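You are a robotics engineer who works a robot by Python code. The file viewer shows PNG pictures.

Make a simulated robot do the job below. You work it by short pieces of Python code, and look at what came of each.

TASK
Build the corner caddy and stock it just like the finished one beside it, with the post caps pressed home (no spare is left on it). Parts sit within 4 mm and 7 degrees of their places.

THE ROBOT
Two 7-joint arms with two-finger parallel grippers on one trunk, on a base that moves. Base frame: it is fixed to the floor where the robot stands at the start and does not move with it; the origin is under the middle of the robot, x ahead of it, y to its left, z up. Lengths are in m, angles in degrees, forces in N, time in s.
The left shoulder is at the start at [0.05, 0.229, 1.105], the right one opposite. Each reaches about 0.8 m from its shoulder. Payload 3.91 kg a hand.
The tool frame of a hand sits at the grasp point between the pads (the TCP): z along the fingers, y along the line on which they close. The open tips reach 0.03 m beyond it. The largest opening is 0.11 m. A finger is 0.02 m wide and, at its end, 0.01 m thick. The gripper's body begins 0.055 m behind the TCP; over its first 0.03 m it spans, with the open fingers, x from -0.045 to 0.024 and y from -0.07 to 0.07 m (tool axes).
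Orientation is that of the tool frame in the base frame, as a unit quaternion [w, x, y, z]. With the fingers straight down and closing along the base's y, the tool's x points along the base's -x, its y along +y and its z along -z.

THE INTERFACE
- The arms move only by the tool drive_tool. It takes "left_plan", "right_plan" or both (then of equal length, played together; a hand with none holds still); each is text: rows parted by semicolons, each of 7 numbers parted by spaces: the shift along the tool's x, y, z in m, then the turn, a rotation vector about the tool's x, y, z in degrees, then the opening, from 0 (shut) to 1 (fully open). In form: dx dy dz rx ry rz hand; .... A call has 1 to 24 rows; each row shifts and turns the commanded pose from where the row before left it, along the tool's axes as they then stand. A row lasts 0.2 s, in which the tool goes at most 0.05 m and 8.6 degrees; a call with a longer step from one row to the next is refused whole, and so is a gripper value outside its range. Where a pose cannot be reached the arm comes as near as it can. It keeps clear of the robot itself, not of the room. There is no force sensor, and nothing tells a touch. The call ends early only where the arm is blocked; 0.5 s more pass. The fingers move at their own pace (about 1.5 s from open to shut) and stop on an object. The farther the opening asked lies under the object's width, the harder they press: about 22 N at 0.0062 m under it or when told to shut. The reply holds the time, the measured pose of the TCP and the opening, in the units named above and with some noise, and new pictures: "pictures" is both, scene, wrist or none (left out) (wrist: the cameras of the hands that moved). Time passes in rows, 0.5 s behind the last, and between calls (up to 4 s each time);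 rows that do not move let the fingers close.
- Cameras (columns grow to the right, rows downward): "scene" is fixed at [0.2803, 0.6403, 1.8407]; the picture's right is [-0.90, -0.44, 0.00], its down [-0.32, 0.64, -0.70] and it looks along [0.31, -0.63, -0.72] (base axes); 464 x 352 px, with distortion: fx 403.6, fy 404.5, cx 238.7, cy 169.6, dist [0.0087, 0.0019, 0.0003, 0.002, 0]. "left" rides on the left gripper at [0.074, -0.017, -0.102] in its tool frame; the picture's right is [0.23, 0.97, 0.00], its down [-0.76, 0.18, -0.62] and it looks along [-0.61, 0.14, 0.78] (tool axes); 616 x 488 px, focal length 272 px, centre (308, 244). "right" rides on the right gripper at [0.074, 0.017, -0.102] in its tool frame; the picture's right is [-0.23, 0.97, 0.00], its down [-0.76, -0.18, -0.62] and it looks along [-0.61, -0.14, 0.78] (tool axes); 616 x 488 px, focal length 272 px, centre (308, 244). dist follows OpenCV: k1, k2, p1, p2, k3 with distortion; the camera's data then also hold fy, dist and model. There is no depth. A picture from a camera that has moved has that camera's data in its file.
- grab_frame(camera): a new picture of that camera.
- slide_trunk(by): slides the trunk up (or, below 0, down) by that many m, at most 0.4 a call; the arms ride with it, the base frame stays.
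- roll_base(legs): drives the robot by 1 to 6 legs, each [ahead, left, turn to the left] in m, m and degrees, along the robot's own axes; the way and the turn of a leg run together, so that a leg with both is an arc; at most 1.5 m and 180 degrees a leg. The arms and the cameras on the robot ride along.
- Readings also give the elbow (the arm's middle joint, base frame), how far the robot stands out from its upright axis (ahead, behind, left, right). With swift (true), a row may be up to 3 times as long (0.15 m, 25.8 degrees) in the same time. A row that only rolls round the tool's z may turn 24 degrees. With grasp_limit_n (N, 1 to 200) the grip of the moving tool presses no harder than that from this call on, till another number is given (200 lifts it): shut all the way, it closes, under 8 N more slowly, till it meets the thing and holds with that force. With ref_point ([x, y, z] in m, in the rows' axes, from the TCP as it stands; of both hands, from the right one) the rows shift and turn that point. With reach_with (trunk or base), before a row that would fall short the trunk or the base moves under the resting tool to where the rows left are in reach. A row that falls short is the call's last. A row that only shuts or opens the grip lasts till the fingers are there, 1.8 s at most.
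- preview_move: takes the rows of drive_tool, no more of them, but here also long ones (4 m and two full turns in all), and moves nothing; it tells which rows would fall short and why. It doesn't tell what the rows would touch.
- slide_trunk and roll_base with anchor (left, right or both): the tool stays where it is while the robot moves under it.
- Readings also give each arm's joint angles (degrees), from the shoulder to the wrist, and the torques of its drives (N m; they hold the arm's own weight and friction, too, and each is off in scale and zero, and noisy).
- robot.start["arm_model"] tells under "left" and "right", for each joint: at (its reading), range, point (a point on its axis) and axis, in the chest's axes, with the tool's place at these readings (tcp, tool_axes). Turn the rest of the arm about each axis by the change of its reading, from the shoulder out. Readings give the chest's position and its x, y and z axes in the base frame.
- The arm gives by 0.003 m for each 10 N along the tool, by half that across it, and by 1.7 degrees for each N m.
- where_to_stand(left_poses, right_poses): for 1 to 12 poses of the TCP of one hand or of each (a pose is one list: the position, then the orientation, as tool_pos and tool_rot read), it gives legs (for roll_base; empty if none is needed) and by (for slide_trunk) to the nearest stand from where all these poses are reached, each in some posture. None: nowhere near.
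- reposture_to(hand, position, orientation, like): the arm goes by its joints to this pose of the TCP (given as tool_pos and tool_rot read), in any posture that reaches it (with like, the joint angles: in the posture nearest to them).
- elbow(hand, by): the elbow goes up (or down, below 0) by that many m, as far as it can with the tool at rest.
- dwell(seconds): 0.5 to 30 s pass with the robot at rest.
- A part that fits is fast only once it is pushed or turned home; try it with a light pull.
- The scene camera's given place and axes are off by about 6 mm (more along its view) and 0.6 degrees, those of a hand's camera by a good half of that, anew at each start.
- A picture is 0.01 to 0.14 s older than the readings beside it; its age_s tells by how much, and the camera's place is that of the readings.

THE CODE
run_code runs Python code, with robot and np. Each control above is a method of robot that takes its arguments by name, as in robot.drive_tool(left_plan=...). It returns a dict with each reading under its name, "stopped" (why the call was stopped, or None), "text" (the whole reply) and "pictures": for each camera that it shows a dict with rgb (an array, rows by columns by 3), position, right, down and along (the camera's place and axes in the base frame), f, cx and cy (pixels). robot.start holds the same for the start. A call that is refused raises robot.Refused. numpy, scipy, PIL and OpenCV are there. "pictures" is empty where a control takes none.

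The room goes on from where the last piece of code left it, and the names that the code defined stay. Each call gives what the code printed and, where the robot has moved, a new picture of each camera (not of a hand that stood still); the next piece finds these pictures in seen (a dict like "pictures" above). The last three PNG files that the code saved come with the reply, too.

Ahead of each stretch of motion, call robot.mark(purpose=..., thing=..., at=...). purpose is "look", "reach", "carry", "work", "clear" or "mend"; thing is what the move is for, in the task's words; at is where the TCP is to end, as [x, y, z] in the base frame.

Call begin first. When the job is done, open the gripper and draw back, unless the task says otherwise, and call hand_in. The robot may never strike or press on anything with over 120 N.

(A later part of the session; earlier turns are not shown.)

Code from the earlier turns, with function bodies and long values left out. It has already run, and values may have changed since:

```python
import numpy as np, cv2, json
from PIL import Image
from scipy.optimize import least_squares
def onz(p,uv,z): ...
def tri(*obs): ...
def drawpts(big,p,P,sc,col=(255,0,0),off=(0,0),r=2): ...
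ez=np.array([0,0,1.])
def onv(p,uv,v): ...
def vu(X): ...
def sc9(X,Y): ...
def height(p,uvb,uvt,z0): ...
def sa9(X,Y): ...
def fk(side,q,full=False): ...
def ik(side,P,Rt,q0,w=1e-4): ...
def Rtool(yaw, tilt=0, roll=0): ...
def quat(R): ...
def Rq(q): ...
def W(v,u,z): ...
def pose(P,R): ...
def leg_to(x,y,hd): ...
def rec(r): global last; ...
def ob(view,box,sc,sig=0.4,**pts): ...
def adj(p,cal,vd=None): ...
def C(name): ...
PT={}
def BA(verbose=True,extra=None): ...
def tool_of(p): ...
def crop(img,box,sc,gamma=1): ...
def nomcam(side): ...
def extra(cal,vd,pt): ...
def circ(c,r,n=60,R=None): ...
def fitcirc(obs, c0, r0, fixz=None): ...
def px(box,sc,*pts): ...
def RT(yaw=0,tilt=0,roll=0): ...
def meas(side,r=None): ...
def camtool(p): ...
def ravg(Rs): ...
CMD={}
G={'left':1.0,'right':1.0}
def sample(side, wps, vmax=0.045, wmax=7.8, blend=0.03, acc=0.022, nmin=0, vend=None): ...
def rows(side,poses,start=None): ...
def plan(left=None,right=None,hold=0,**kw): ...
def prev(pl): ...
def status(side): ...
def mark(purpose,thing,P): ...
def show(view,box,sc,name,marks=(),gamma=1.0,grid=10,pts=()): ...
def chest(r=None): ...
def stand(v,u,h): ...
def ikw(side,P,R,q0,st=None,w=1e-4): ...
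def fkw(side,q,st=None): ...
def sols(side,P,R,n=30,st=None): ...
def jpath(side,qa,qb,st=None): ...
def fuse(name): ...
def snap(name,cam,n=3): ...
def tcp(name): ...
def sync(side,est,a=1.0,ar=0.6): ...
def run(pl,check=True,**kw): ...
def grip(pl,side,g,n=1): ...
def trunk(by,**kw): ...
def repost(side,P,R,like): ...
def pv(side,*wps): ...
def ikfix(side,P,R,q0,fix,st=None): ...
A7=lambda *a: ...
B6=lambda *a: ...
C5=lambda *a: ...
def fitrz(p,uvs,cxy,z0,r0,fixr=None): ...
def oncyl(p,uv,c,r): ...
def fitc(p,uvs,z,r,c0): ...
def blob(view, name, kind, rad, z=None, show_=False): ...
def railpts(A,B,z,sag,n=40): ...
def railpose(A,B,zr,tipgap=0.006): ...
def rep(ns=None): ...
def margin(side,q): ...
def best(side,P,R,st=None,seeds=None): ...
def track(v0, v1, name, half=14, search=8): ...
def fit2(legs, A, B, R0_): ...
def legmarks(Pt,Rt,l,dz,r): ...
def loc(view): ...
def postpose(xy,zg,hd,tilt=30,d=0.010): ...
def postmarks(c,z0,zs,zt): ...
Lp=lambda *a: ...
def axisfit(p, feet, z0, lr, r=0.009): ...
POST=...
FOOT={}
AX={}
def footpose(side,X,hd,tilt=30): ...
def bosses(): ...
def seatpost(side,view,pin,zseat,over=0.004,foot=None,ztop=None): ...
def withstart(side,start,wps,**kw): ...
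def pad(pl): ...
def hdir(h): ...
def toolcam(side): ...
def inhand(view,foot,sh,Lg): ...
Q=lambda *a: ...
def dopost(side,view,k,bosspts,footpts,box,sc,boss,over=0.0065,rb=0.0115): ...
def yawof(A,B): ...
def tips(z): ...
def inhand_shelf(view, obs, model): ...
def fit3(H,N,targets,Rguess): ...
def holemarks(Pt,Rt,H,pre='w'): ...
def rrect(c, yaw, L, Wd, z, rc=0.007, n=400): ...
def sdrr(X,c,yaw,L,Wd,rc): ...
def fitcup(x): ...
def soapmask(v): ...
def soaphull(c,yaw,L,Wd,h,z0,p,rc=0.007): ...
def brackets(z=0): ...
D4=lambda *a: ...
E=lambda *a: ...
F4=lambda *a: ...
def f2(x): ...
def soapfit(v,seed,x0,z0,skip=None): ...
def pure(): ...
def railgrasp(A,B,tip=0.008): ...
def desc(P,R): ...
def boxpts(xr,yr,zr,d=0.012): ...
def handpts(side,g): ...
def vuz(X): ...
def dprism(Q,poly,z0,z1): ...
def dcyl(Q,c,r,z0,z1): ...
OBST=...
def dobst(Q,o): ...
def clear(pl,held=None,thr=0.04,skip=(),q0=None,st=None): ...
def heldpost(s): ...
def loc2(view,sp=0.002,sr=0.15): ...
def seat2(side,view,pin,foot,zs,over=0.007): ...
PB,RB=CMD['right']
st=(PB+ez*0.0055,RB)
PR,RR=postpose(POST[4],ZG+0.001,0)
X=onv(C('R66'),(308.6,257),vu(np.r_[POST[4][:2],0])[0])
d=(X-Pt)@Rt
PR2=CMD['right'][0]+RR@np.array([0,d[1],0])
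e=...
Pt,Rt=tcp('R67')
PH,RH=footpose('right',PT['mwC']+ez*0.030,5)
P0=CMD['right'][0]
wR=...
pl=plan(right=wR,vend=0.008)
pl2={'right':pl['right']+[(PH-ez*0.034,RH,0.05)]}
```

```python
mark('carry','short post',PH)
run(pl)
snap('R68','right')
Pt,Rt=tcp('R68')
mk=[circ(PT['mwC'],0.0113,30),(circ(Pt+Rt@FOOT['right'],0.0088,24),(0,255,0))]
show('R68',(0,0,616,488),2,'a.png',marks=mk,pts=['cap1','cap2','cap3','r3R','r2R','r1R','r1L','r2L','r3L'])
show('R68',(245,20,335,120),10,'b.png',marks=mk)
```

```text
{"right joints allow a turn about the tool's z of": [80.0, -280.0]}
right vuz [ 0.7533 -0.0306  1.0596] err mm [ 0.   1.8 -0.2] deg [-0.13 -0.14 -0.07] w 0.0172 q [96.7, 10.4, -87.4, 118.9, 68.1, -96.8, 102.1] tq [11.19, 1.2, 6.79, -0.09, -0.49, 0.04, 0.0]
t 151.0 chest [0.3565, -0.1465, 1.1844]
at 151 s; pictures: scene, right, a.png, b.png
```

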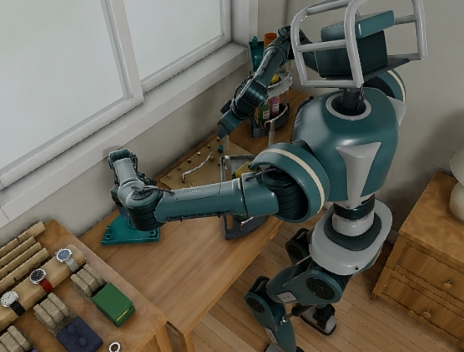

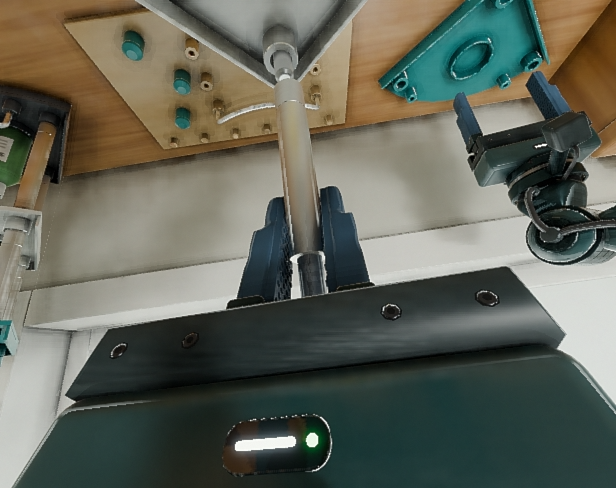

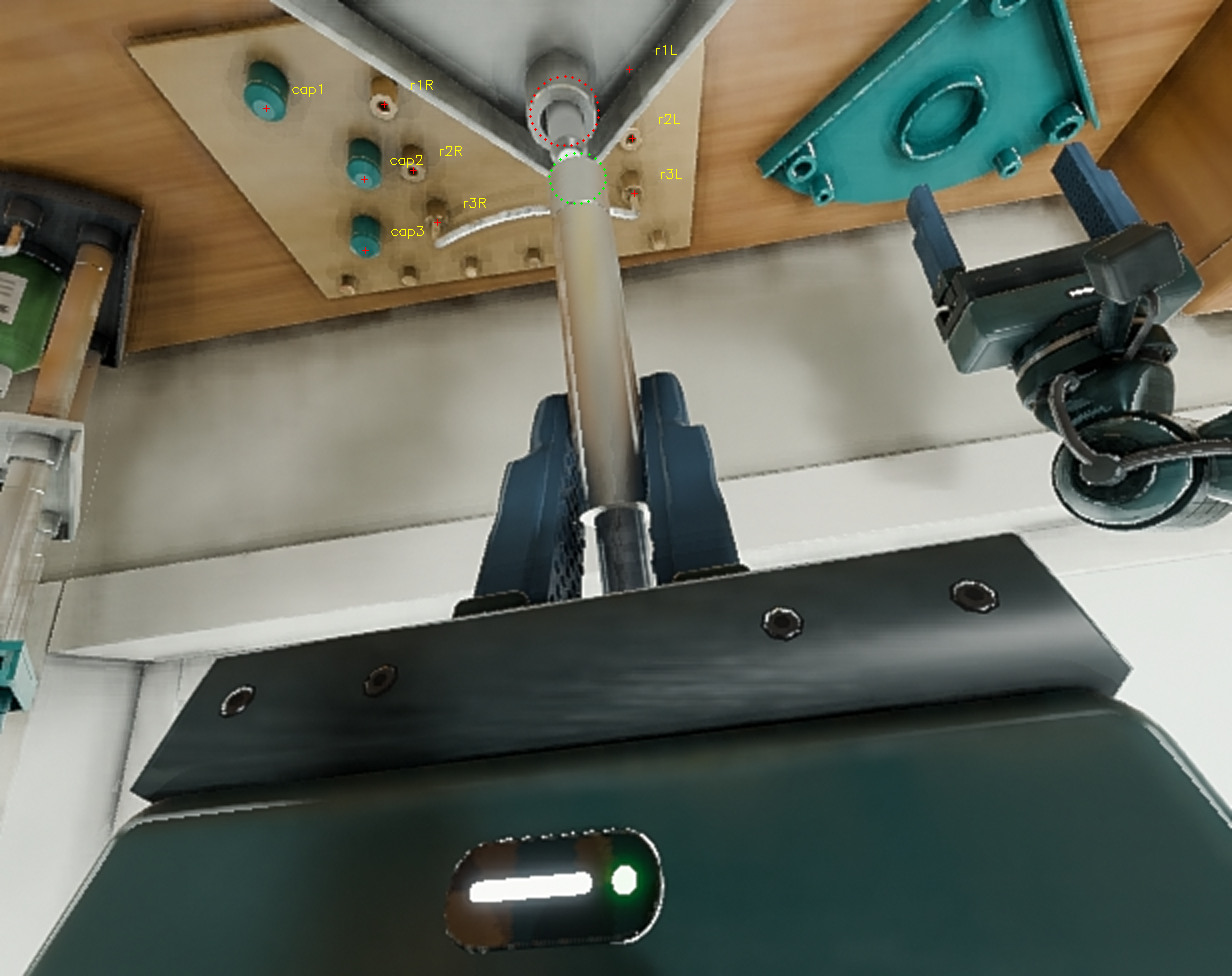

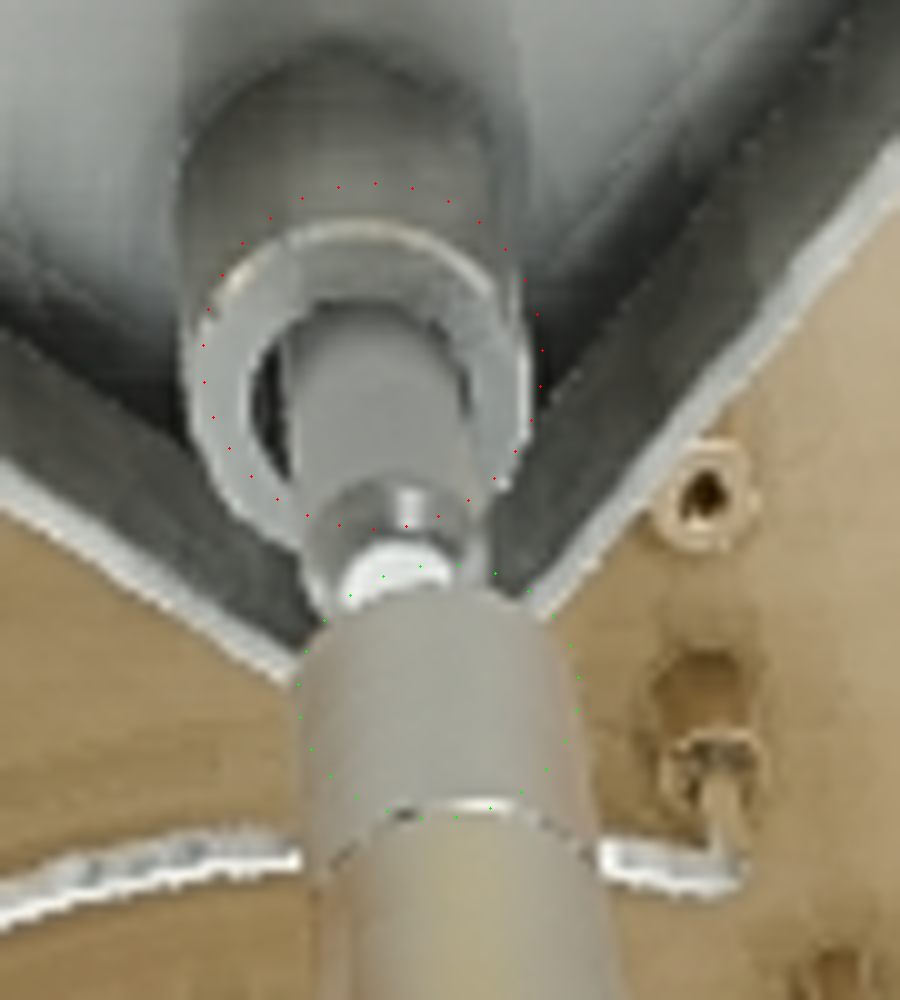

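```python
p=C('R68'); box=(245,20)
bp=[(188,400),(200,325),(260,250),(360,220),(450,245),(510,305),(532,390),(505,480),(265,530),(210,470)]
fp=[(298,680),(320,635),(370,598),(430,585),(495,595),(545,628),(575,680)]
sp=[(285,380),(305,330),(365,303),(430,325),(462,380)]
for zb in (0.9245,0.9256,0.9275):
    c,e=fitc(p,px(box,10,*bp),zb,0.0115,PT['mwC']); s_,e2=fitc(p,px(box,10,*sp),zb-0.0005,0.006,PT['mwC'])
    tip=onz(p,px(box,10,(398,590))[0],zb+0.0183)
    ft,e3=fitc(p,px(box,10,*fp),(Pt+Rt@FOOT['right'])[2],0.0088,c)
    print(zb,'boss-PT',vu(c-PT['mwC'])*1000,'stud',vu(s_-c)*1000,'tip',vu(tip-c)*1000,'foot',vu(ft-c)*1000,vu(Pt+Rt@FOOT['right']-c)*1000)
```

```text
0.9245 boss-PT [ 2.6516 -1.3184 -1.0283] stud [ 0.1308  0.8144 -0.5   ] tip [ 0.3418  0.7793 18.3   ] foot [-0.9043  2.1727 31.5607] [-1.9779  2.6336 31.5607]
0.9256 boss-PT [ 1.9519 -1.2611  0.0717] stud [ 0.1404  0.7967 -0.5   ] tip [ 0.2213  0.7751 18.3   ] foot [-0.2047  2.1153 30.4607] [-1.2782  2.5762 30.4607]
0.9275 boss-PT [ 0.7451 -1.1619  1.9717] stud [ 0.1559  0.7659 -0.5   ] tip [ 0.0115  0.7678 18.3   ] foot [ 1.0021  2.0162 28.5607] [-0.0714  2.4771 28.5607]
at 151 s; pictures: none, as the robot has not moved
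```

```python
zb=0.9256
c,e=fitc(p,px(box,10,*bp),zb,0.0115,PT['mwC']); s_,e2=fitc(p,px(box,10,*sp),zb-0.0005,0.006,PT['mwC'])
ft,e3=fitc(p,px(box,10,*fp),(Pt+Rt@FOOT['right'])[2],0.0088,c)
f=seat2('right','R68',s_,(3*ft+Pt+Rt@FOOT['right'])/4,zb,over=0.0065)
snap('R69','right')
Pt,Rt=tcp('R69')
mk=[circ(PT['mwC'],0.0113,30),(circ(Pt+Rt@f,0.0088,24),(0,255,0))]
show('R69',(245,40,335,130),10,'b.png',marks=mk)
a=show('R68',(250,160,370,300),5,None,gamma=0.7); b=show('R69',(250,160,370,300),5,None,gamma=0.7); Image.fromarray(np.hstack([a,b])).save('a.png')
print(vu(Pt+Rt@f))
```

```text
{"right joints allow a turn about the tool's z of": [80.0, -290.0]}
right vuz [ 0.754  -0.0334  1.0297] err mm [-0.4 -1.   6.3] deg [-0.05 -0.3  -0.04] w 0.0172 q [93.6, 10.6, -91.8, 119.7, 62.9, -94.5, 103.7] tq [6.44, -0.45, 2.21, -0.08, 0.6, 0.42, 0.09]
t 152.6 chest [0.3547, -0.147, 1.1877]
[ 0.7589 -0.0329  0.9258]
at 153 s; pictures: scene, right, b.png, a.png
```

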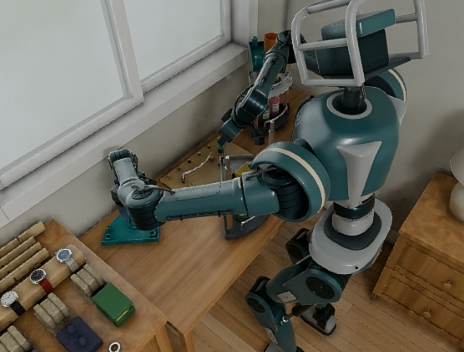

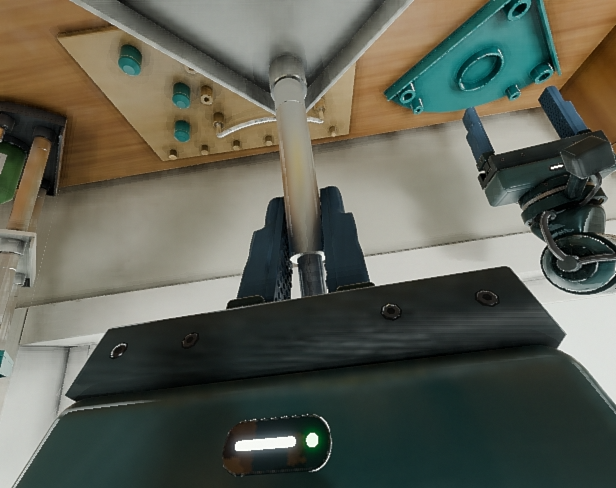

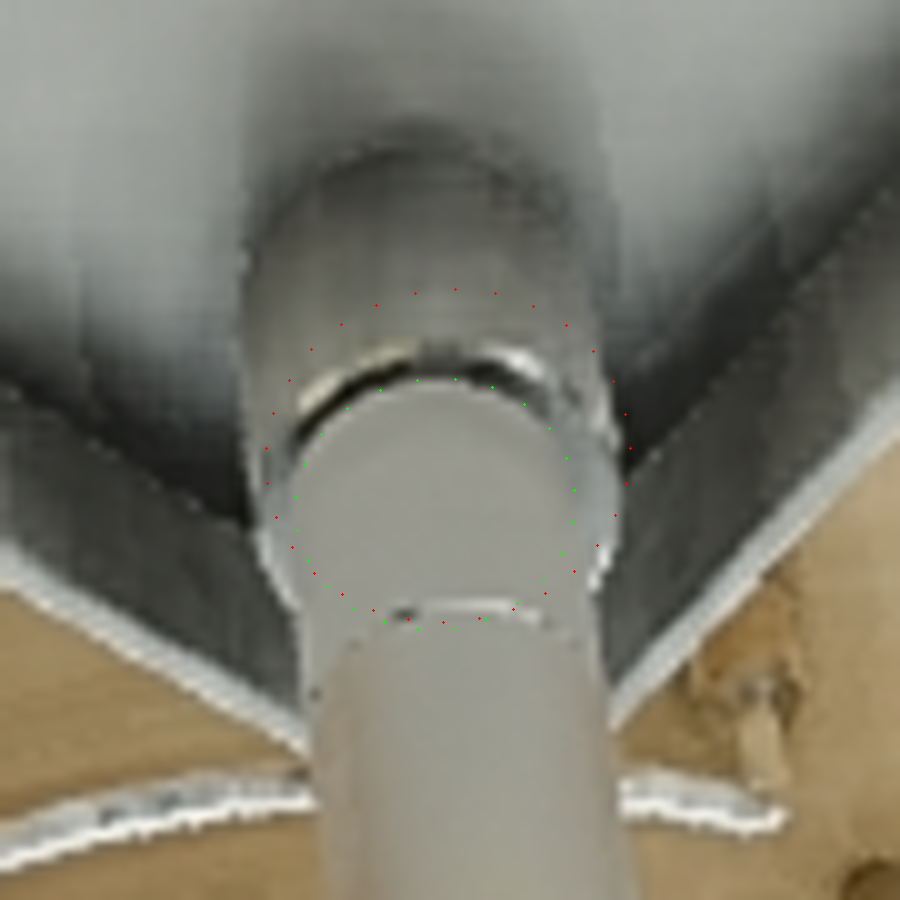

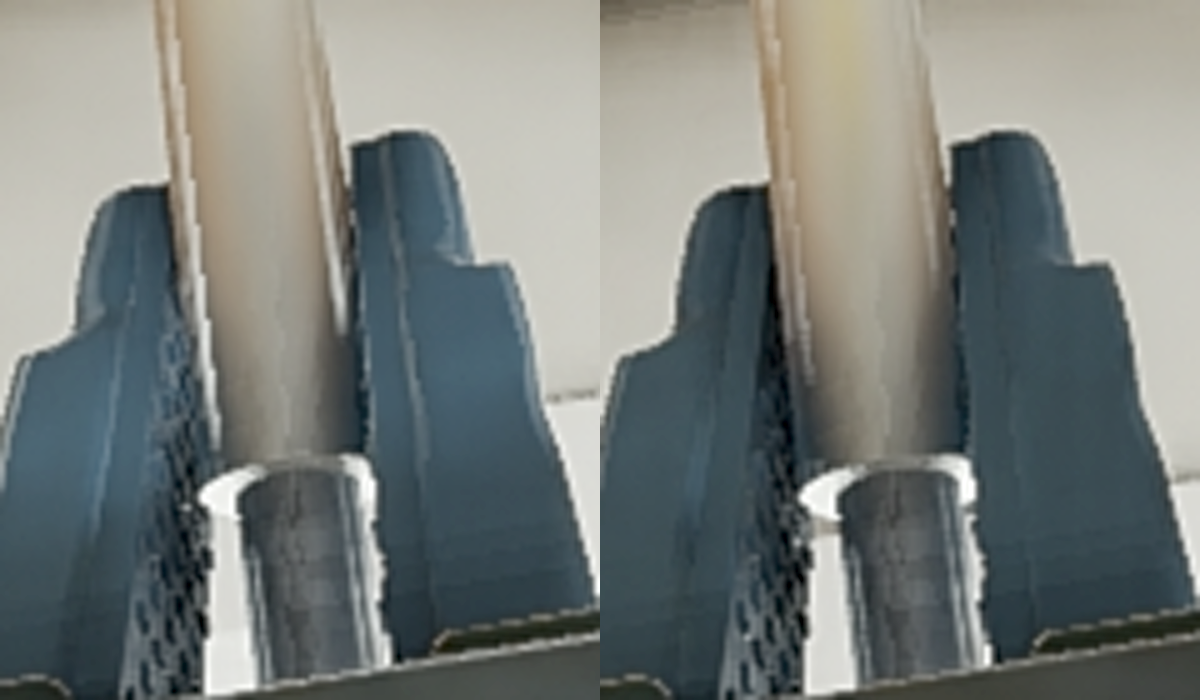

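```python
show('L64',(250,110,350,215),10,'a.png',gamma=0.8)
show('R68',(430,20,510,95),12,'b.png',gamma=0.8)
mk=[circ(PT['cap3'],0.007,24),circ(PT['cap3']-ez*0.0295,0.011,24)]
show('R66',(60,0,160,100),10,'c.png',gamma=0.8,marks=mk)
print({k:vu(PT[k]) for k in ['cap1','cap2','cap3','tA','tB','tC','trA','trB']})
```

```text
{'cap1': array([ 0.8333, -0.2135,  0.7539]), 'cap2': array([ 0.8878, -0.1824,  0.7539]), 'cap3': array([ 0.945 , -0.2135,  0.7539]), 'tA': array([0.962 , 0.3412, 0.7392]), 'tB': array([0.9538, 0.1354, 0.7392]), 'tC': array([0.8579, 0.2424, 0.7393]), 'trA': array([0.9898, 0.3148, 0.7406]), 'trB': array([0.9839, 0.1598, 0.7406])}
at 153 s; pictures: a.png, b.png, c.png
```

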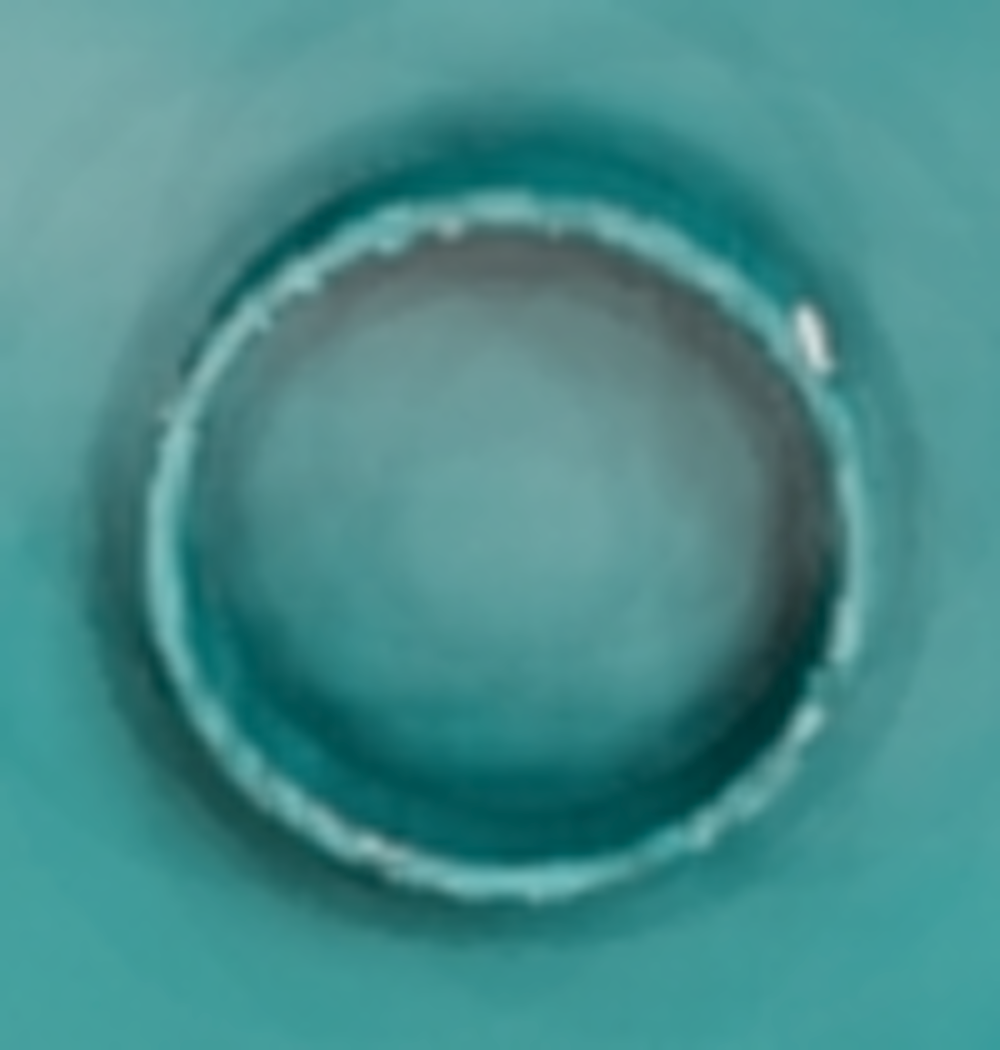

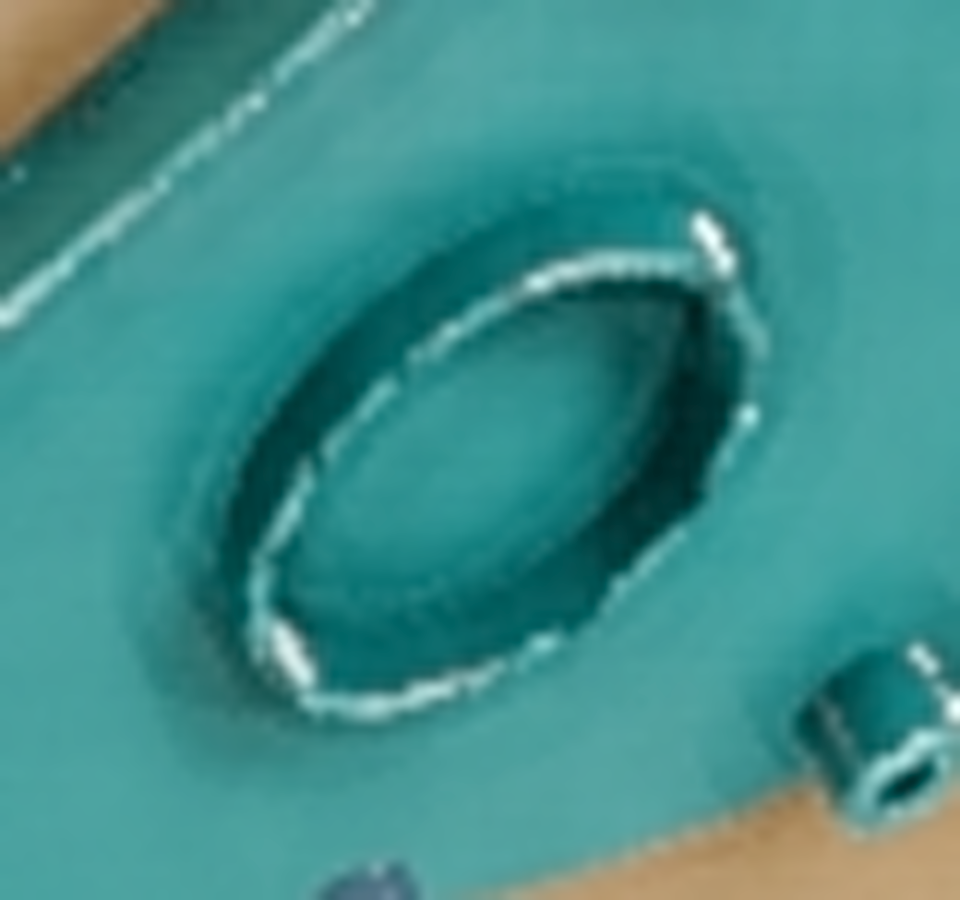

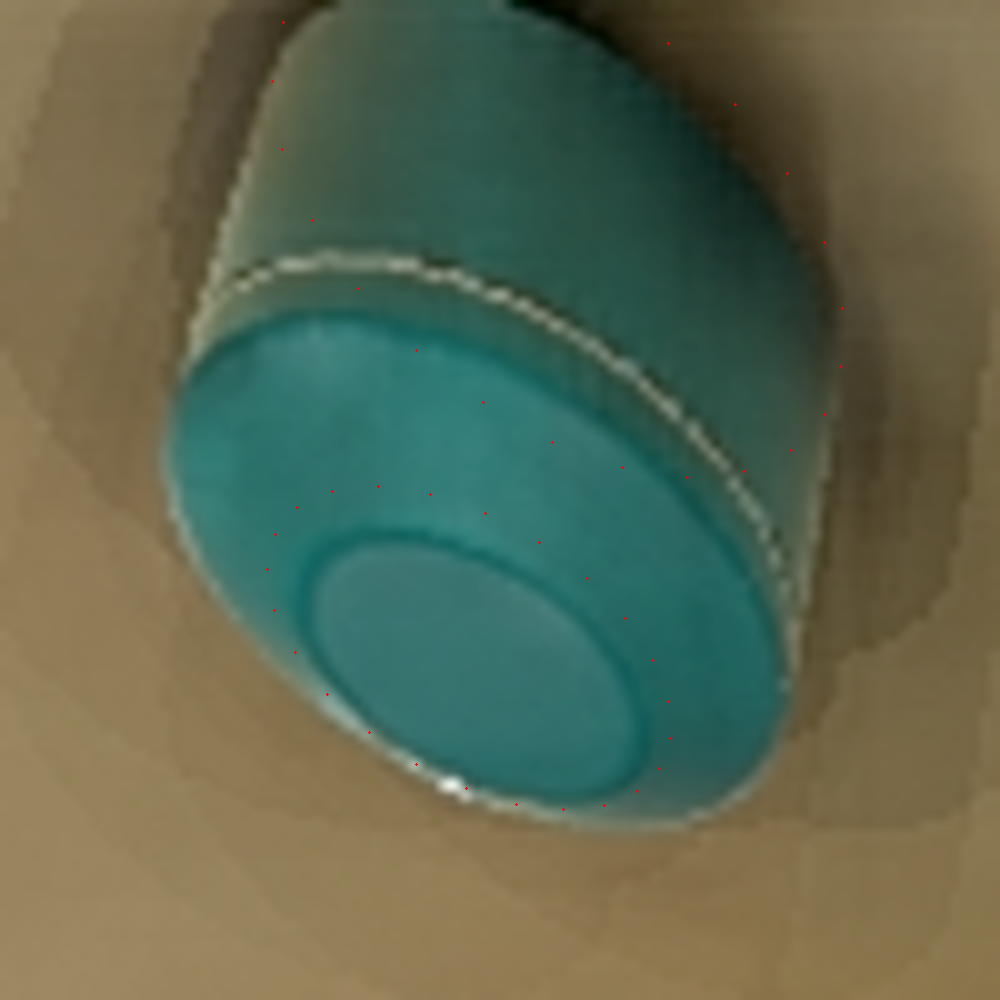

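```python
ob('L64',(0,0),2,0.5,tC=(704,102),tB=(319,274),trA=(714,488))
loc('L64')
rl=px((250,110),10,(505,208),(680,255),(815,385),(857,540),(810,718),(690,835),(525,885),(370,850),(230,755),(162,580),(185,410),(290,285))
rr=px((430,20),12,(600,265),(720,280),(760,370),(700,500),(550,640),(400,705),(290,690),(260,590),(320,460),(450,335))
x,e=fitcirc([(C('L64'),rl),(C('R68'),rr)],W(0.935,0.24,0.733),0.028); print(vu(x[:3]),x[3],e)
for z in (0.731,0.733,0.735):
    y,e=fitcirc([(C('L64'),rl)],W(0.935,0.24,0.733),0.028,z); print(z,vu(y[:3]),y[3],e)
RING=x[:3].copy()
print(fitrz(C('L64'),px((250,110),10,(520,135),(650,160),(380,170),(270,260)),RING,0.725,0.029,x[3]+0.001))
print(fitrz(C('R68'),px((430,20),12,(600,190),(450,260),(330,380),(240,500)),RING,0.725,0.029,x[3]+0.001))
p=C('R66'); b=(60,0)
top=px(b,10,(305,610),(340,545),(420,535),(540,590),(625,680),(640,760),(560,800),(430,760),(340,690))
y,e=fitcirc([(p,top)],PT['cap3'],0.006,0.7539); print('top',vu(y[:3]),y[3],e)
cc=y[:3]
print('shoulder',fitrz(p,px(b,10,(170,440),(210,345),(330,315),(480,365),(630,465),(740,580),(785,700),(750,790),(660,825),(220,590)),cc,0.749,0.011))
print('line',fitrz(p,px(b,10,(230,285),(350,260),(500,295),(630,370),(730,475),(790,590)),cc,0.745,0.011,0.0105))
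print('foot',fitrz(p,px(b,10,(520,5),(620,55),(720,145),(800,240),(835,330)),cc,0.725,0.011,0.0105))
```

```text
L64 shift [0.  0.  0.1] res {'tC': 0.3, 'tB': 0.4, 'trA': 0.6}
[0.9407 0.2389 0.7355] 0.027780602439124114 0.649547872010936
0.731 [0.9418 0.24   0.731 ] 0.02826149585860367 0.20498811875554734
0.733 [0.941  0.2397 0.733 ] 0.02799473707808115 0.2030532476107713
0.735 [0.9402 0.2394 0.735 ] 0.02772797814612674 0.20111837656861473
(array([0.7201, 0.029 ]), np.float64(1.1135814280881176))
(array([0.7268, 0.029 ]), np.float64(1.1459493301267278))
top [ 0.9456 -0.214   0.7539] 0.005825992027468549 0.11305404340745329
shoulder (array([0.7493, 0.0108]), np.float64(0.32905589653395845))
line (array([0.7442, 0.011 ]), np.float64(0.21823444240399928))
foot (array([0.7253, 0.011 ]), np.float64(0.22055350551176675))
at 153 s; pictures: none, as the robot has not moved
```

```python
show('L64',(105,100,195,175),11,'a.png',gamma=0.8,marks=[circ(PT['tB'],0.0113,30)])
show('R68',(368,55,428,110),16,'b.png',gamma=0.8,marks=[circ(PT['tB'],0.0113,30)])
```

```text
at 153 s; pictures: a.png, b.png
```

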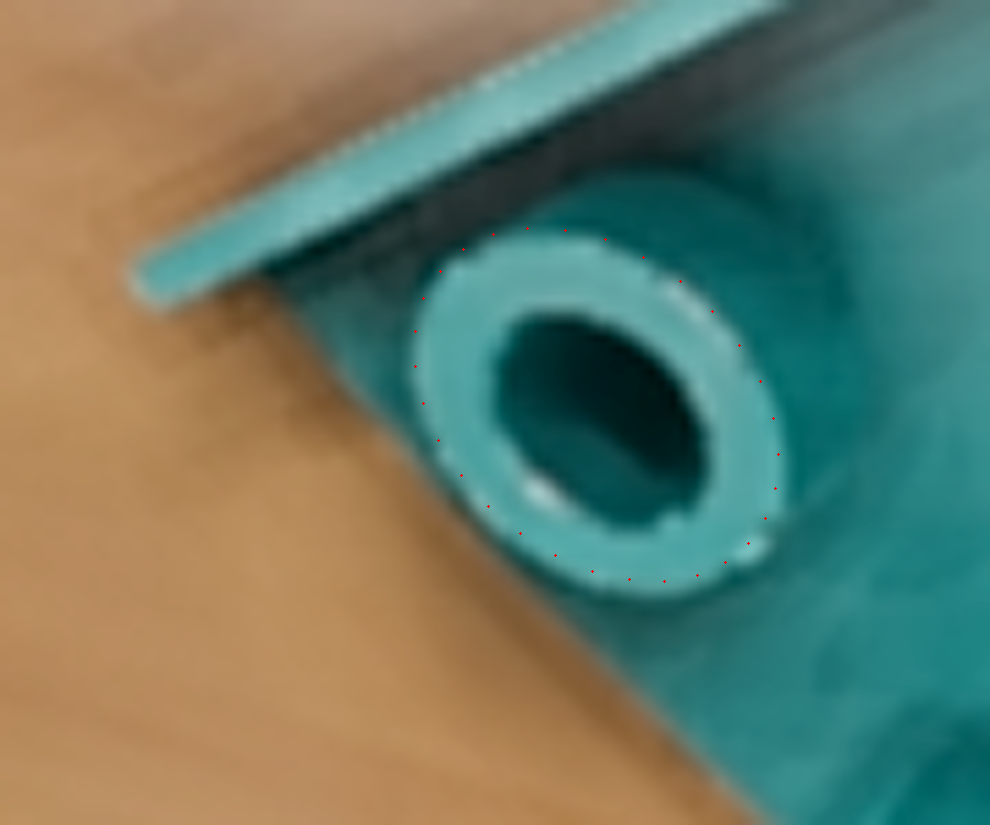

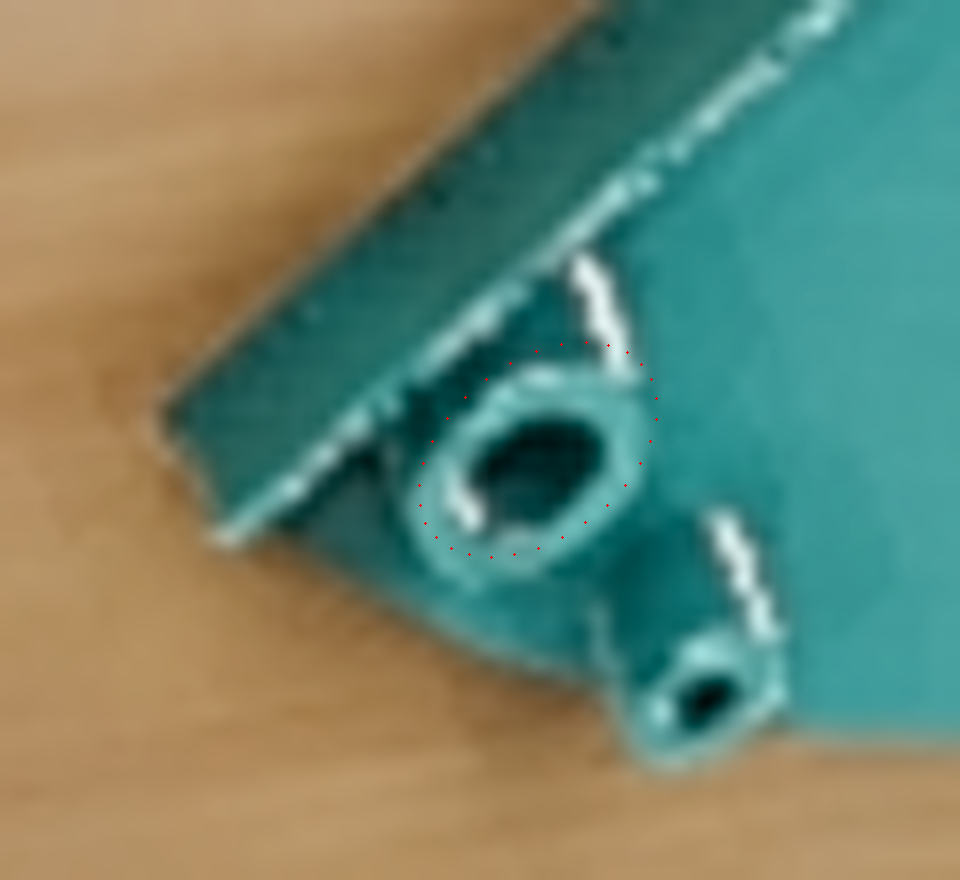

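```python
X,e=tri((C('L64'),px((105,100),11,(145,288))[0]),(C('R68'),px((368,55),16,(218+9,540-20))[0])); print(vu(X),e)
X,e=tri((C('L64'),px((105,100),11,(598,412))[0]),(C('R68'),px((368,55),16,(528+9,472-20))[0])); print(vu(X),e)
print(vu(onz(C('L64'),px((105,100),11,(145,288))[0],0.742)),vu(onz(C('L64'),px((105,100),11,(700,15))[0],0.742)))
Pc,Rc=chest()
for dz in (0,0.05):
  s_=(Pc+ez*dz,Rc)
  for tilt in (0,15,30):
    print('dz',dz,'tilt',tilt)
    for k in ('cap1','cap2','cap3'):
        R=RT(0,tilt); print('   ',k,best('right',PT[k]+ez*0.01,R,s_))
    for k,hds in (('mwA',(-45,0,45,90)),('mwB',(0,45,70)),('mwC',(0,30))):
        for hd in hds:
            R=RT(hd,tilt); b=best('right',np.r_[PT[k][:2],1.125],R,s_); print('   ',k,hd,b)
```

```text
[0.9576 0.1064 0.7362] [0.1, 0.0]
[0.9539 0.1354 0.7391] [0.1, 0.0]
[0.9547 0.1094 0.742 ] [0.9259 0.1411 0.742 ]
dz 0 tilt 0
    cap1 (47, array([ 66.,  32., -99.,  86.,  70., -68.,  60.]))
    cap2 (44, array([ 68.,  21., -98.,  68.,  75., -68.,  52.]))
    cap3 (39, array([ 61.,  16., -80.,  49.,  68., -74.,  34.]))
    mwA -45 (16, array([115.,  29., -85., 128., 117., -90., 144.]))
    mwA 0 (16, array([106.,  28., -77., 128., 114., -97., 103.]))
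    mwA 45 (16, array([115.,  29., -85., 128., 117., -90.,  54.]))
    mwA 90 (16, array([112.,  29., -83., 128., 116., -92.,  10.]))
    mwB 0 (13, array([109., -10., -82.,  91., 109., -94., 104.]))
    mwB 45 (13, array([114., -10., -86.,  91., 113., -89.,  57.]))
    mwB 70 (13, array([113., -10., -85.,  91., 113., -90.,  32.]))
    mwC 0 (28, array([116.,  10., -95.,  96., 115., -87.,  84.]))
    mwC 30 (25, array([113.,  10., -92.,  96., 113., -90.,  55.]))
dz 0 tilt 15
    cap1 (46, array([  64.,   36., -101.,   96.,   49.,  -63.,   74.]))
    cap2 (46, array([ 54.,  27., -82.,  82.,  46., -69.,  60.]))
    cap3 (47, array([ 58.,  24., -81.,  67.,  53., -64.,  49.]))
    mwA -45 (15, array([120.,  21., -88., 129., 113., -96., 152.]))
    mwA 0 (9, array([109.,  26., -76., 135., 104., -98., 111.]))
    mwA 45 (7, array([  88.,   28.,  -57.,  137.,   98., -106.,   64.]))
    mwA 90 (11, array([ 92.,  36., -64., 133., 108., -94.,  11.]))
    mwB 0 (12, array([123., -11., -90.,  98., 107., -85., 109.]))
    mwB 45 (18, array([116.,  -5., -86., 104., 102., -79.,  66.]))
    mwB 70 (21, array([111.,  -2., -84., 104., 103., -78.,  39.]))
    mwC 0 (31, array([119.,  10., -96., 105., 103., -84.,  94.]))
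    mwC 30 (35, array([115.,  15., -93., 108., 101., -80.,  63.]))
dz 0 tilt 30
    cap1 (41, array([ 43.,  39., -80., 103.,  20., -68.,  75.]))
    cap2 (50, array([ 49.,  30., -82.,  90.,  25., -65.,  71.]))
    cap3 (51, array([ 52.,  28., -81.,  77.,  32., -58.,  62.]))
    mwA -45 (15, array([ 142.,   10., -103.,  129.,  117.,  -86.,  151.]))
    mwA 0 None
    mwA 45 None
    mwA 90 (6, array([ 71.,  37., -44., 138., 101., -95.,   8.]))
    mwB 0 (9, array([125., -14., -89., 104.,  95., -88., 118.]))
    mwB 45 (22, array([116.,  -1., -87., 115.,  85., -73.,  77.]))
    mwB 70 (28, array([111.,   5., -85., 116.,  90., -65.,  47.]))
    mwC 0 (30, array([120.,   9., -96., 114.,  88., -85., 105.]))
    mwC 30 (25, array([101.,  18., -79., 119.,  77., -88.,  72.]))
dz 0.05 tilt 0
    cap1 (46, array([  62.,   28., -101.,   78.,   69.,  -62.,   57.]))
    cap2 (40, array([ 55.,  17., -83.,  59.,  62., -70.,  45.]))
    cap3 (32, array([ 58.,   9., -79.,  34.,  67., -67.,  27.]))
    mwA -45 (13, array([106.,  29., -87., 131., 107., -89., 148.]))
    mwA 0 (13, array([100.,  29., -82., 131., 105., -94., 104.]))
    mwA 45 (13, array([ 98.,  28., -80., 131., 104., -96.,  60.]))
    mwA 90 (13, array([ 94.,  28., -77., 131., 103., -99.,  15.]))
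    mwB 0 (13, array([112., -10., -93.,  95., 112., -82., 103.]))
    mwB 45 (13, array([108., -10., -90.,  95., 108., -85.,  59.]))
    mwB 70 (13, array([107., -10., -89.,  94., 106., -87.,  35.]))
    mwC 0 (32, array([111.,  10., -98.,  99., 110., -83.,  86.]))
    mwC 30 (30, array([108.,  10., -96.,  99., 108., -85.,  57.]))
dz 0.05 tilt 15
    cap1 (50, array([ 46.,  33., -83.,  88.,  39., -65.,  64.]))
    cap2 (46, array([ 51.,  23., -84.,  73.,  44., -63.,  59.]))
    cap3 (42, array([ 55.,  19., -83.,  57.,  53., -57.,  46.]))
    mwA -45 (12, array([110.,  20., -90., 132., 103., -96., 157.]))
    mwA 0 (5, array([103.,  26., -82., 139.,  94., -96., 114.]))
    mwA 45 (3, array([  80.,   29.,  -63.,  141.,   88., -104.,   63.]))
    mwA 90 (7, array([  74.,   32.,  -58.,  137.,   95., -101.,   12.]))
    mwB 0 (10, array([102., -13., -85., 101.,  89., -96., 114.]))
    mwB 45 (17, array([104.,  -6., -86., 107.,  90., -83.,  69.]))
    mwB 70 (20, array([102.,  -3., -86., 107.,  93., -79.,  42.]))
    mwC 0 (33, array([114.,  10., -99., 108.,  96., -81.,  98.]))
    mwC 30 (33, array([111.,  15., -97., 111.,  95., -76.,  67.]))
dz 0.05 tilt 30
    cap1 (50, array([ 39.,  35., -82.,  94.,  16., -61.,  75.]))
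    cap2 (49, array([ 45.,  26., -83.,  81.,  21., -58.,  72.]))
    cap3 (47, array([ 48.,  24., -79.,  68.,  28., -51.,  61.]))
    mwA -45 (12, array([ 132.,    6., -105.,  132.,  108.,  -85.,  160.]))
    mwA 0 None
    mwA 45 None
    mwA 90 (3, array([ 65.,  42., -51., 141.,  93., -88.,   4.]))
    mwB 0 (6, array([ 102.,  -17.,  -86.,  106.,   76., -103.,  121.]))
    mwB 45 (20, array([100.,  -3., -86., 118.,  71., -82.,  79.]))
    mwB 70 (26, array([ 98.,   4., -86., 118.,  77., -70.,  49.]))
    mwC 0 (28, array([113.,   8., -99., 116.,  80., -84., 109.]))
    mwC 30 (22, array([ 95.,  19., -84., 122.,  69., -86.,  74.]))
at 153 s; pictures: none, as the robot has not moved
```

```python
print({k:vu(PT[k]) for k in ['r1R','r2R','r3R']})
OBST['postC']=('c',vu(PT['mwC'])[:2]+[0.002,-0.001],0.009,0.92,1.078)
for k in ['r1R','r2R']: OBST[k]=('c',vu(PT[k])[:2],0.007,0.72,0.744)
OBST['r3R']=('c',vu(PT['r3R'])[:2],0.007,0.72,0.772)
for k in ['cap1','cap2','cap3']: OBST[k]=('c',vu(PT[k])[:2],0.011,0.72,0.754)
RING=W(0.9404,0.2393,0.7345)
sync('left',tcp('L64'),1.0,0.6)
PC_,RC_=CMD['right']; st=(PC_+ez*0.006,RC_)
Rc1=RT(10,0); Pc1=np.r_[PT['cap1'][:2],0.765]
wR=[(st[0]-hdir(5)*0.025+ez*0.058,RC_,0.33),(st[0]-hdir(5)*0.02+ez*0.10,RC_,0.33),(W(0.83,-0.20,1.11),RT(10,8),0.33),(Pc1+ez*0.12,Rc1,0.36),(Pc1+ez*0.028,Rc1,0.36)]
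gv=G['right']; G['right']=0.33
b=withstart('right',st,wR,vend=0.01); G['right']=gv
RTL=RT(8,0); PTL=np.r_[RING[:2],0.7553]
a=sample('left',[(PTL+ez*0.04,RTL,0.72),(PTL+ez*0.018,RTL,0.70)],vmax=0.02,acc=0.01,vend=0.006)
print(len(a),len(b))
pl={'left':[(*CMD['left'],0.75)]*(len(b)-len(a))+a,'right':b}
clear({'left':pl['left']+[(PTL,RTL,0.7)],'right':b+[(Pc1,Rc1,0.36)]},thr=0.05)
```

```text
{'r1R': array([ 0.8495, -0.1492,  0.7442]), 'r2R': array([ 0.8947, -0.151 ,  0.7442]), 'r3R': array([ 0.9395, -0.1529,  0.7441])}
6 16
left n 17 end q [  67.   31.  -96.   48.  -93.   64. -153.] min margin 19 elbow [0.679 0.307 1.079]
right n 17 end q [ 63.  32. -94.  86.  67. -71.  49.] min margin 13 elbow [ 0.672 -0.443  1.062]
arms (0.162, 1, 'upper', 'cam')
   ('right', 'fing', 'postC') (0.009, 1)
   ('right', 'fing', 'cap1') (0.009, 16)
   ('left', 'body', 'sill') (0.018, 13)
   ('left', 'fore', 'sill') (0.018, 16)
   ('right', 'fing', 'r1R') (0.026, 16)
   ('right', 'body', 'postC') (0.028, 0)
   ('right', 'body', 'postA') (0.037, 0)
   ('right', 'fing', 'cap2') (0.038, 16)
at 153 s; pictures: none, as the robot has not moved
```

```python
def linefit(obs,x0):
    f=lambda x:[onv(C(vw),uv,x[0])[2]-x[1] for vw,uv in obs]
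    o=least_squares(f,x0,x_scale=.001); return o.x,(o.fun*1000).round(1)
print(linefit([('R68',(100,281.5)),('R68',(230,261)),('R68',(400,237)),('R64',(10,255)),('R64',(220,279)),('L62',(400,273)),('L62',(600,251)),('R65',(10,276)),('R65',(200,290)),('L63',(420,285)),('L63',(600,273))],[1.02,0.95]))
show('R68',(0,180,616,400),2,'a.png',marks=[np.array([W(1.048,u,0.95) for u in np.linspace(-.4,.4,60)]),(np.array([W(1.01,u,0.95) for u in np.linspace(-.4,.4,60)]),(0,255,0))])
```

```text
(array([1.1105, 0.9299]), array([ 0.8, -0.5,  3.4, -1.8,  2.1, -4.3, -0.2,  0.8,  3.2, -4.1,  0.5]))
at 153 s; pictures: a.png
```

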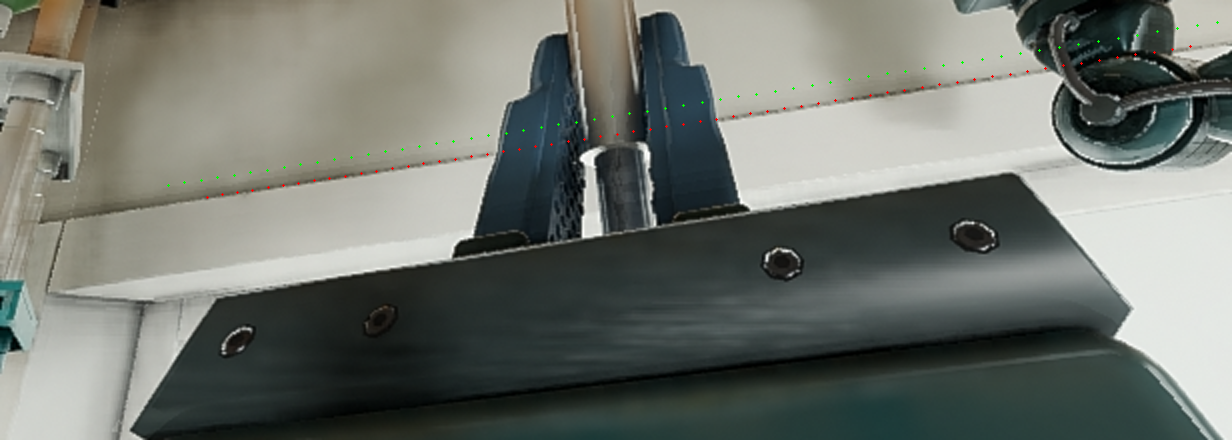

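```python
OBST['sill']=('p',[(1.04,-1),(1.04,1),(1.2,1),(1.2,-1)],0.95,1.01)
mark('clear','short post',wR[1][0])
run({'right':[(st[0],RC_,0.05),(st[0],RC_,0.33)]})
mark('reach','teal shelf',PTL)
run(pl)
snap('L70','left'); snap('R70','right')
show('L70',(0,0,616,488),2,'a.png',marks=[circ(RING,0.0278,40)]+[circ(PT[k],0.0113,24) for k in('tA','tB','tC')],pts=['trA','trB'])
show('R70',(0,0,616,488),2,'b.png',marks=[circ(PT[k],0.0058,20) for k in('cap1','cap2','cap3')]+[circ(PT['cap1']-ez*0.030,0.0107,24)],pts=['r1R','r2R','r3R'])
```

```text
{"right joints allow a turn about the tool's z of": [80.0, -280.0]}
right vuz [ 0.7545 -0.0308  1.0305] err mm [0.  1.5 1.1] deg [0.06 0.42 0.02] w 0.0361 q [93.6, 10.8, -91.3, 119.4, 63.8, -94.5, 103.3] tq [12.08, 0.92, 6.94, -0.01, -0.33, -0.07, 0.02]
t 153.4 chest [0.3559, -0.1456, 1.1869]
{"left joints allow a turn about the tool's z of": [20.0, -320.0], "right joints allow a turn about the tool's z of": [170.0, -220.0]}
left vuz [0.9413 0.2401 0.774 ] err mm [0.9 0.8 0.7] deg [-0.29  0.3   0.14] w 0.0774 q [69.2, 33.6, -95.5, 52.8, -93.6, 66.2, -151.3] tq [10.01, 1.42, 5.77, 1.42, -0.06, -0.03, -0.03]
right vuz [ 0.8324 -0.215   0.7928] err mm [-0.9 -1.5 -0.2] deg [-0.11 -0.02 -0.02] w 0.039 q [68.8, 34.3, -97.5, 90.7, 71.4, -71.3, 50.9] tq [12.91, 0.51, 6.57, 2.01, 0.05, -0.03, 0.08]
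t 157.2 chest [0.356, -0.1464, 1.1848]
at 157 s; pictures: scene, right, left, a.png, b.png
```

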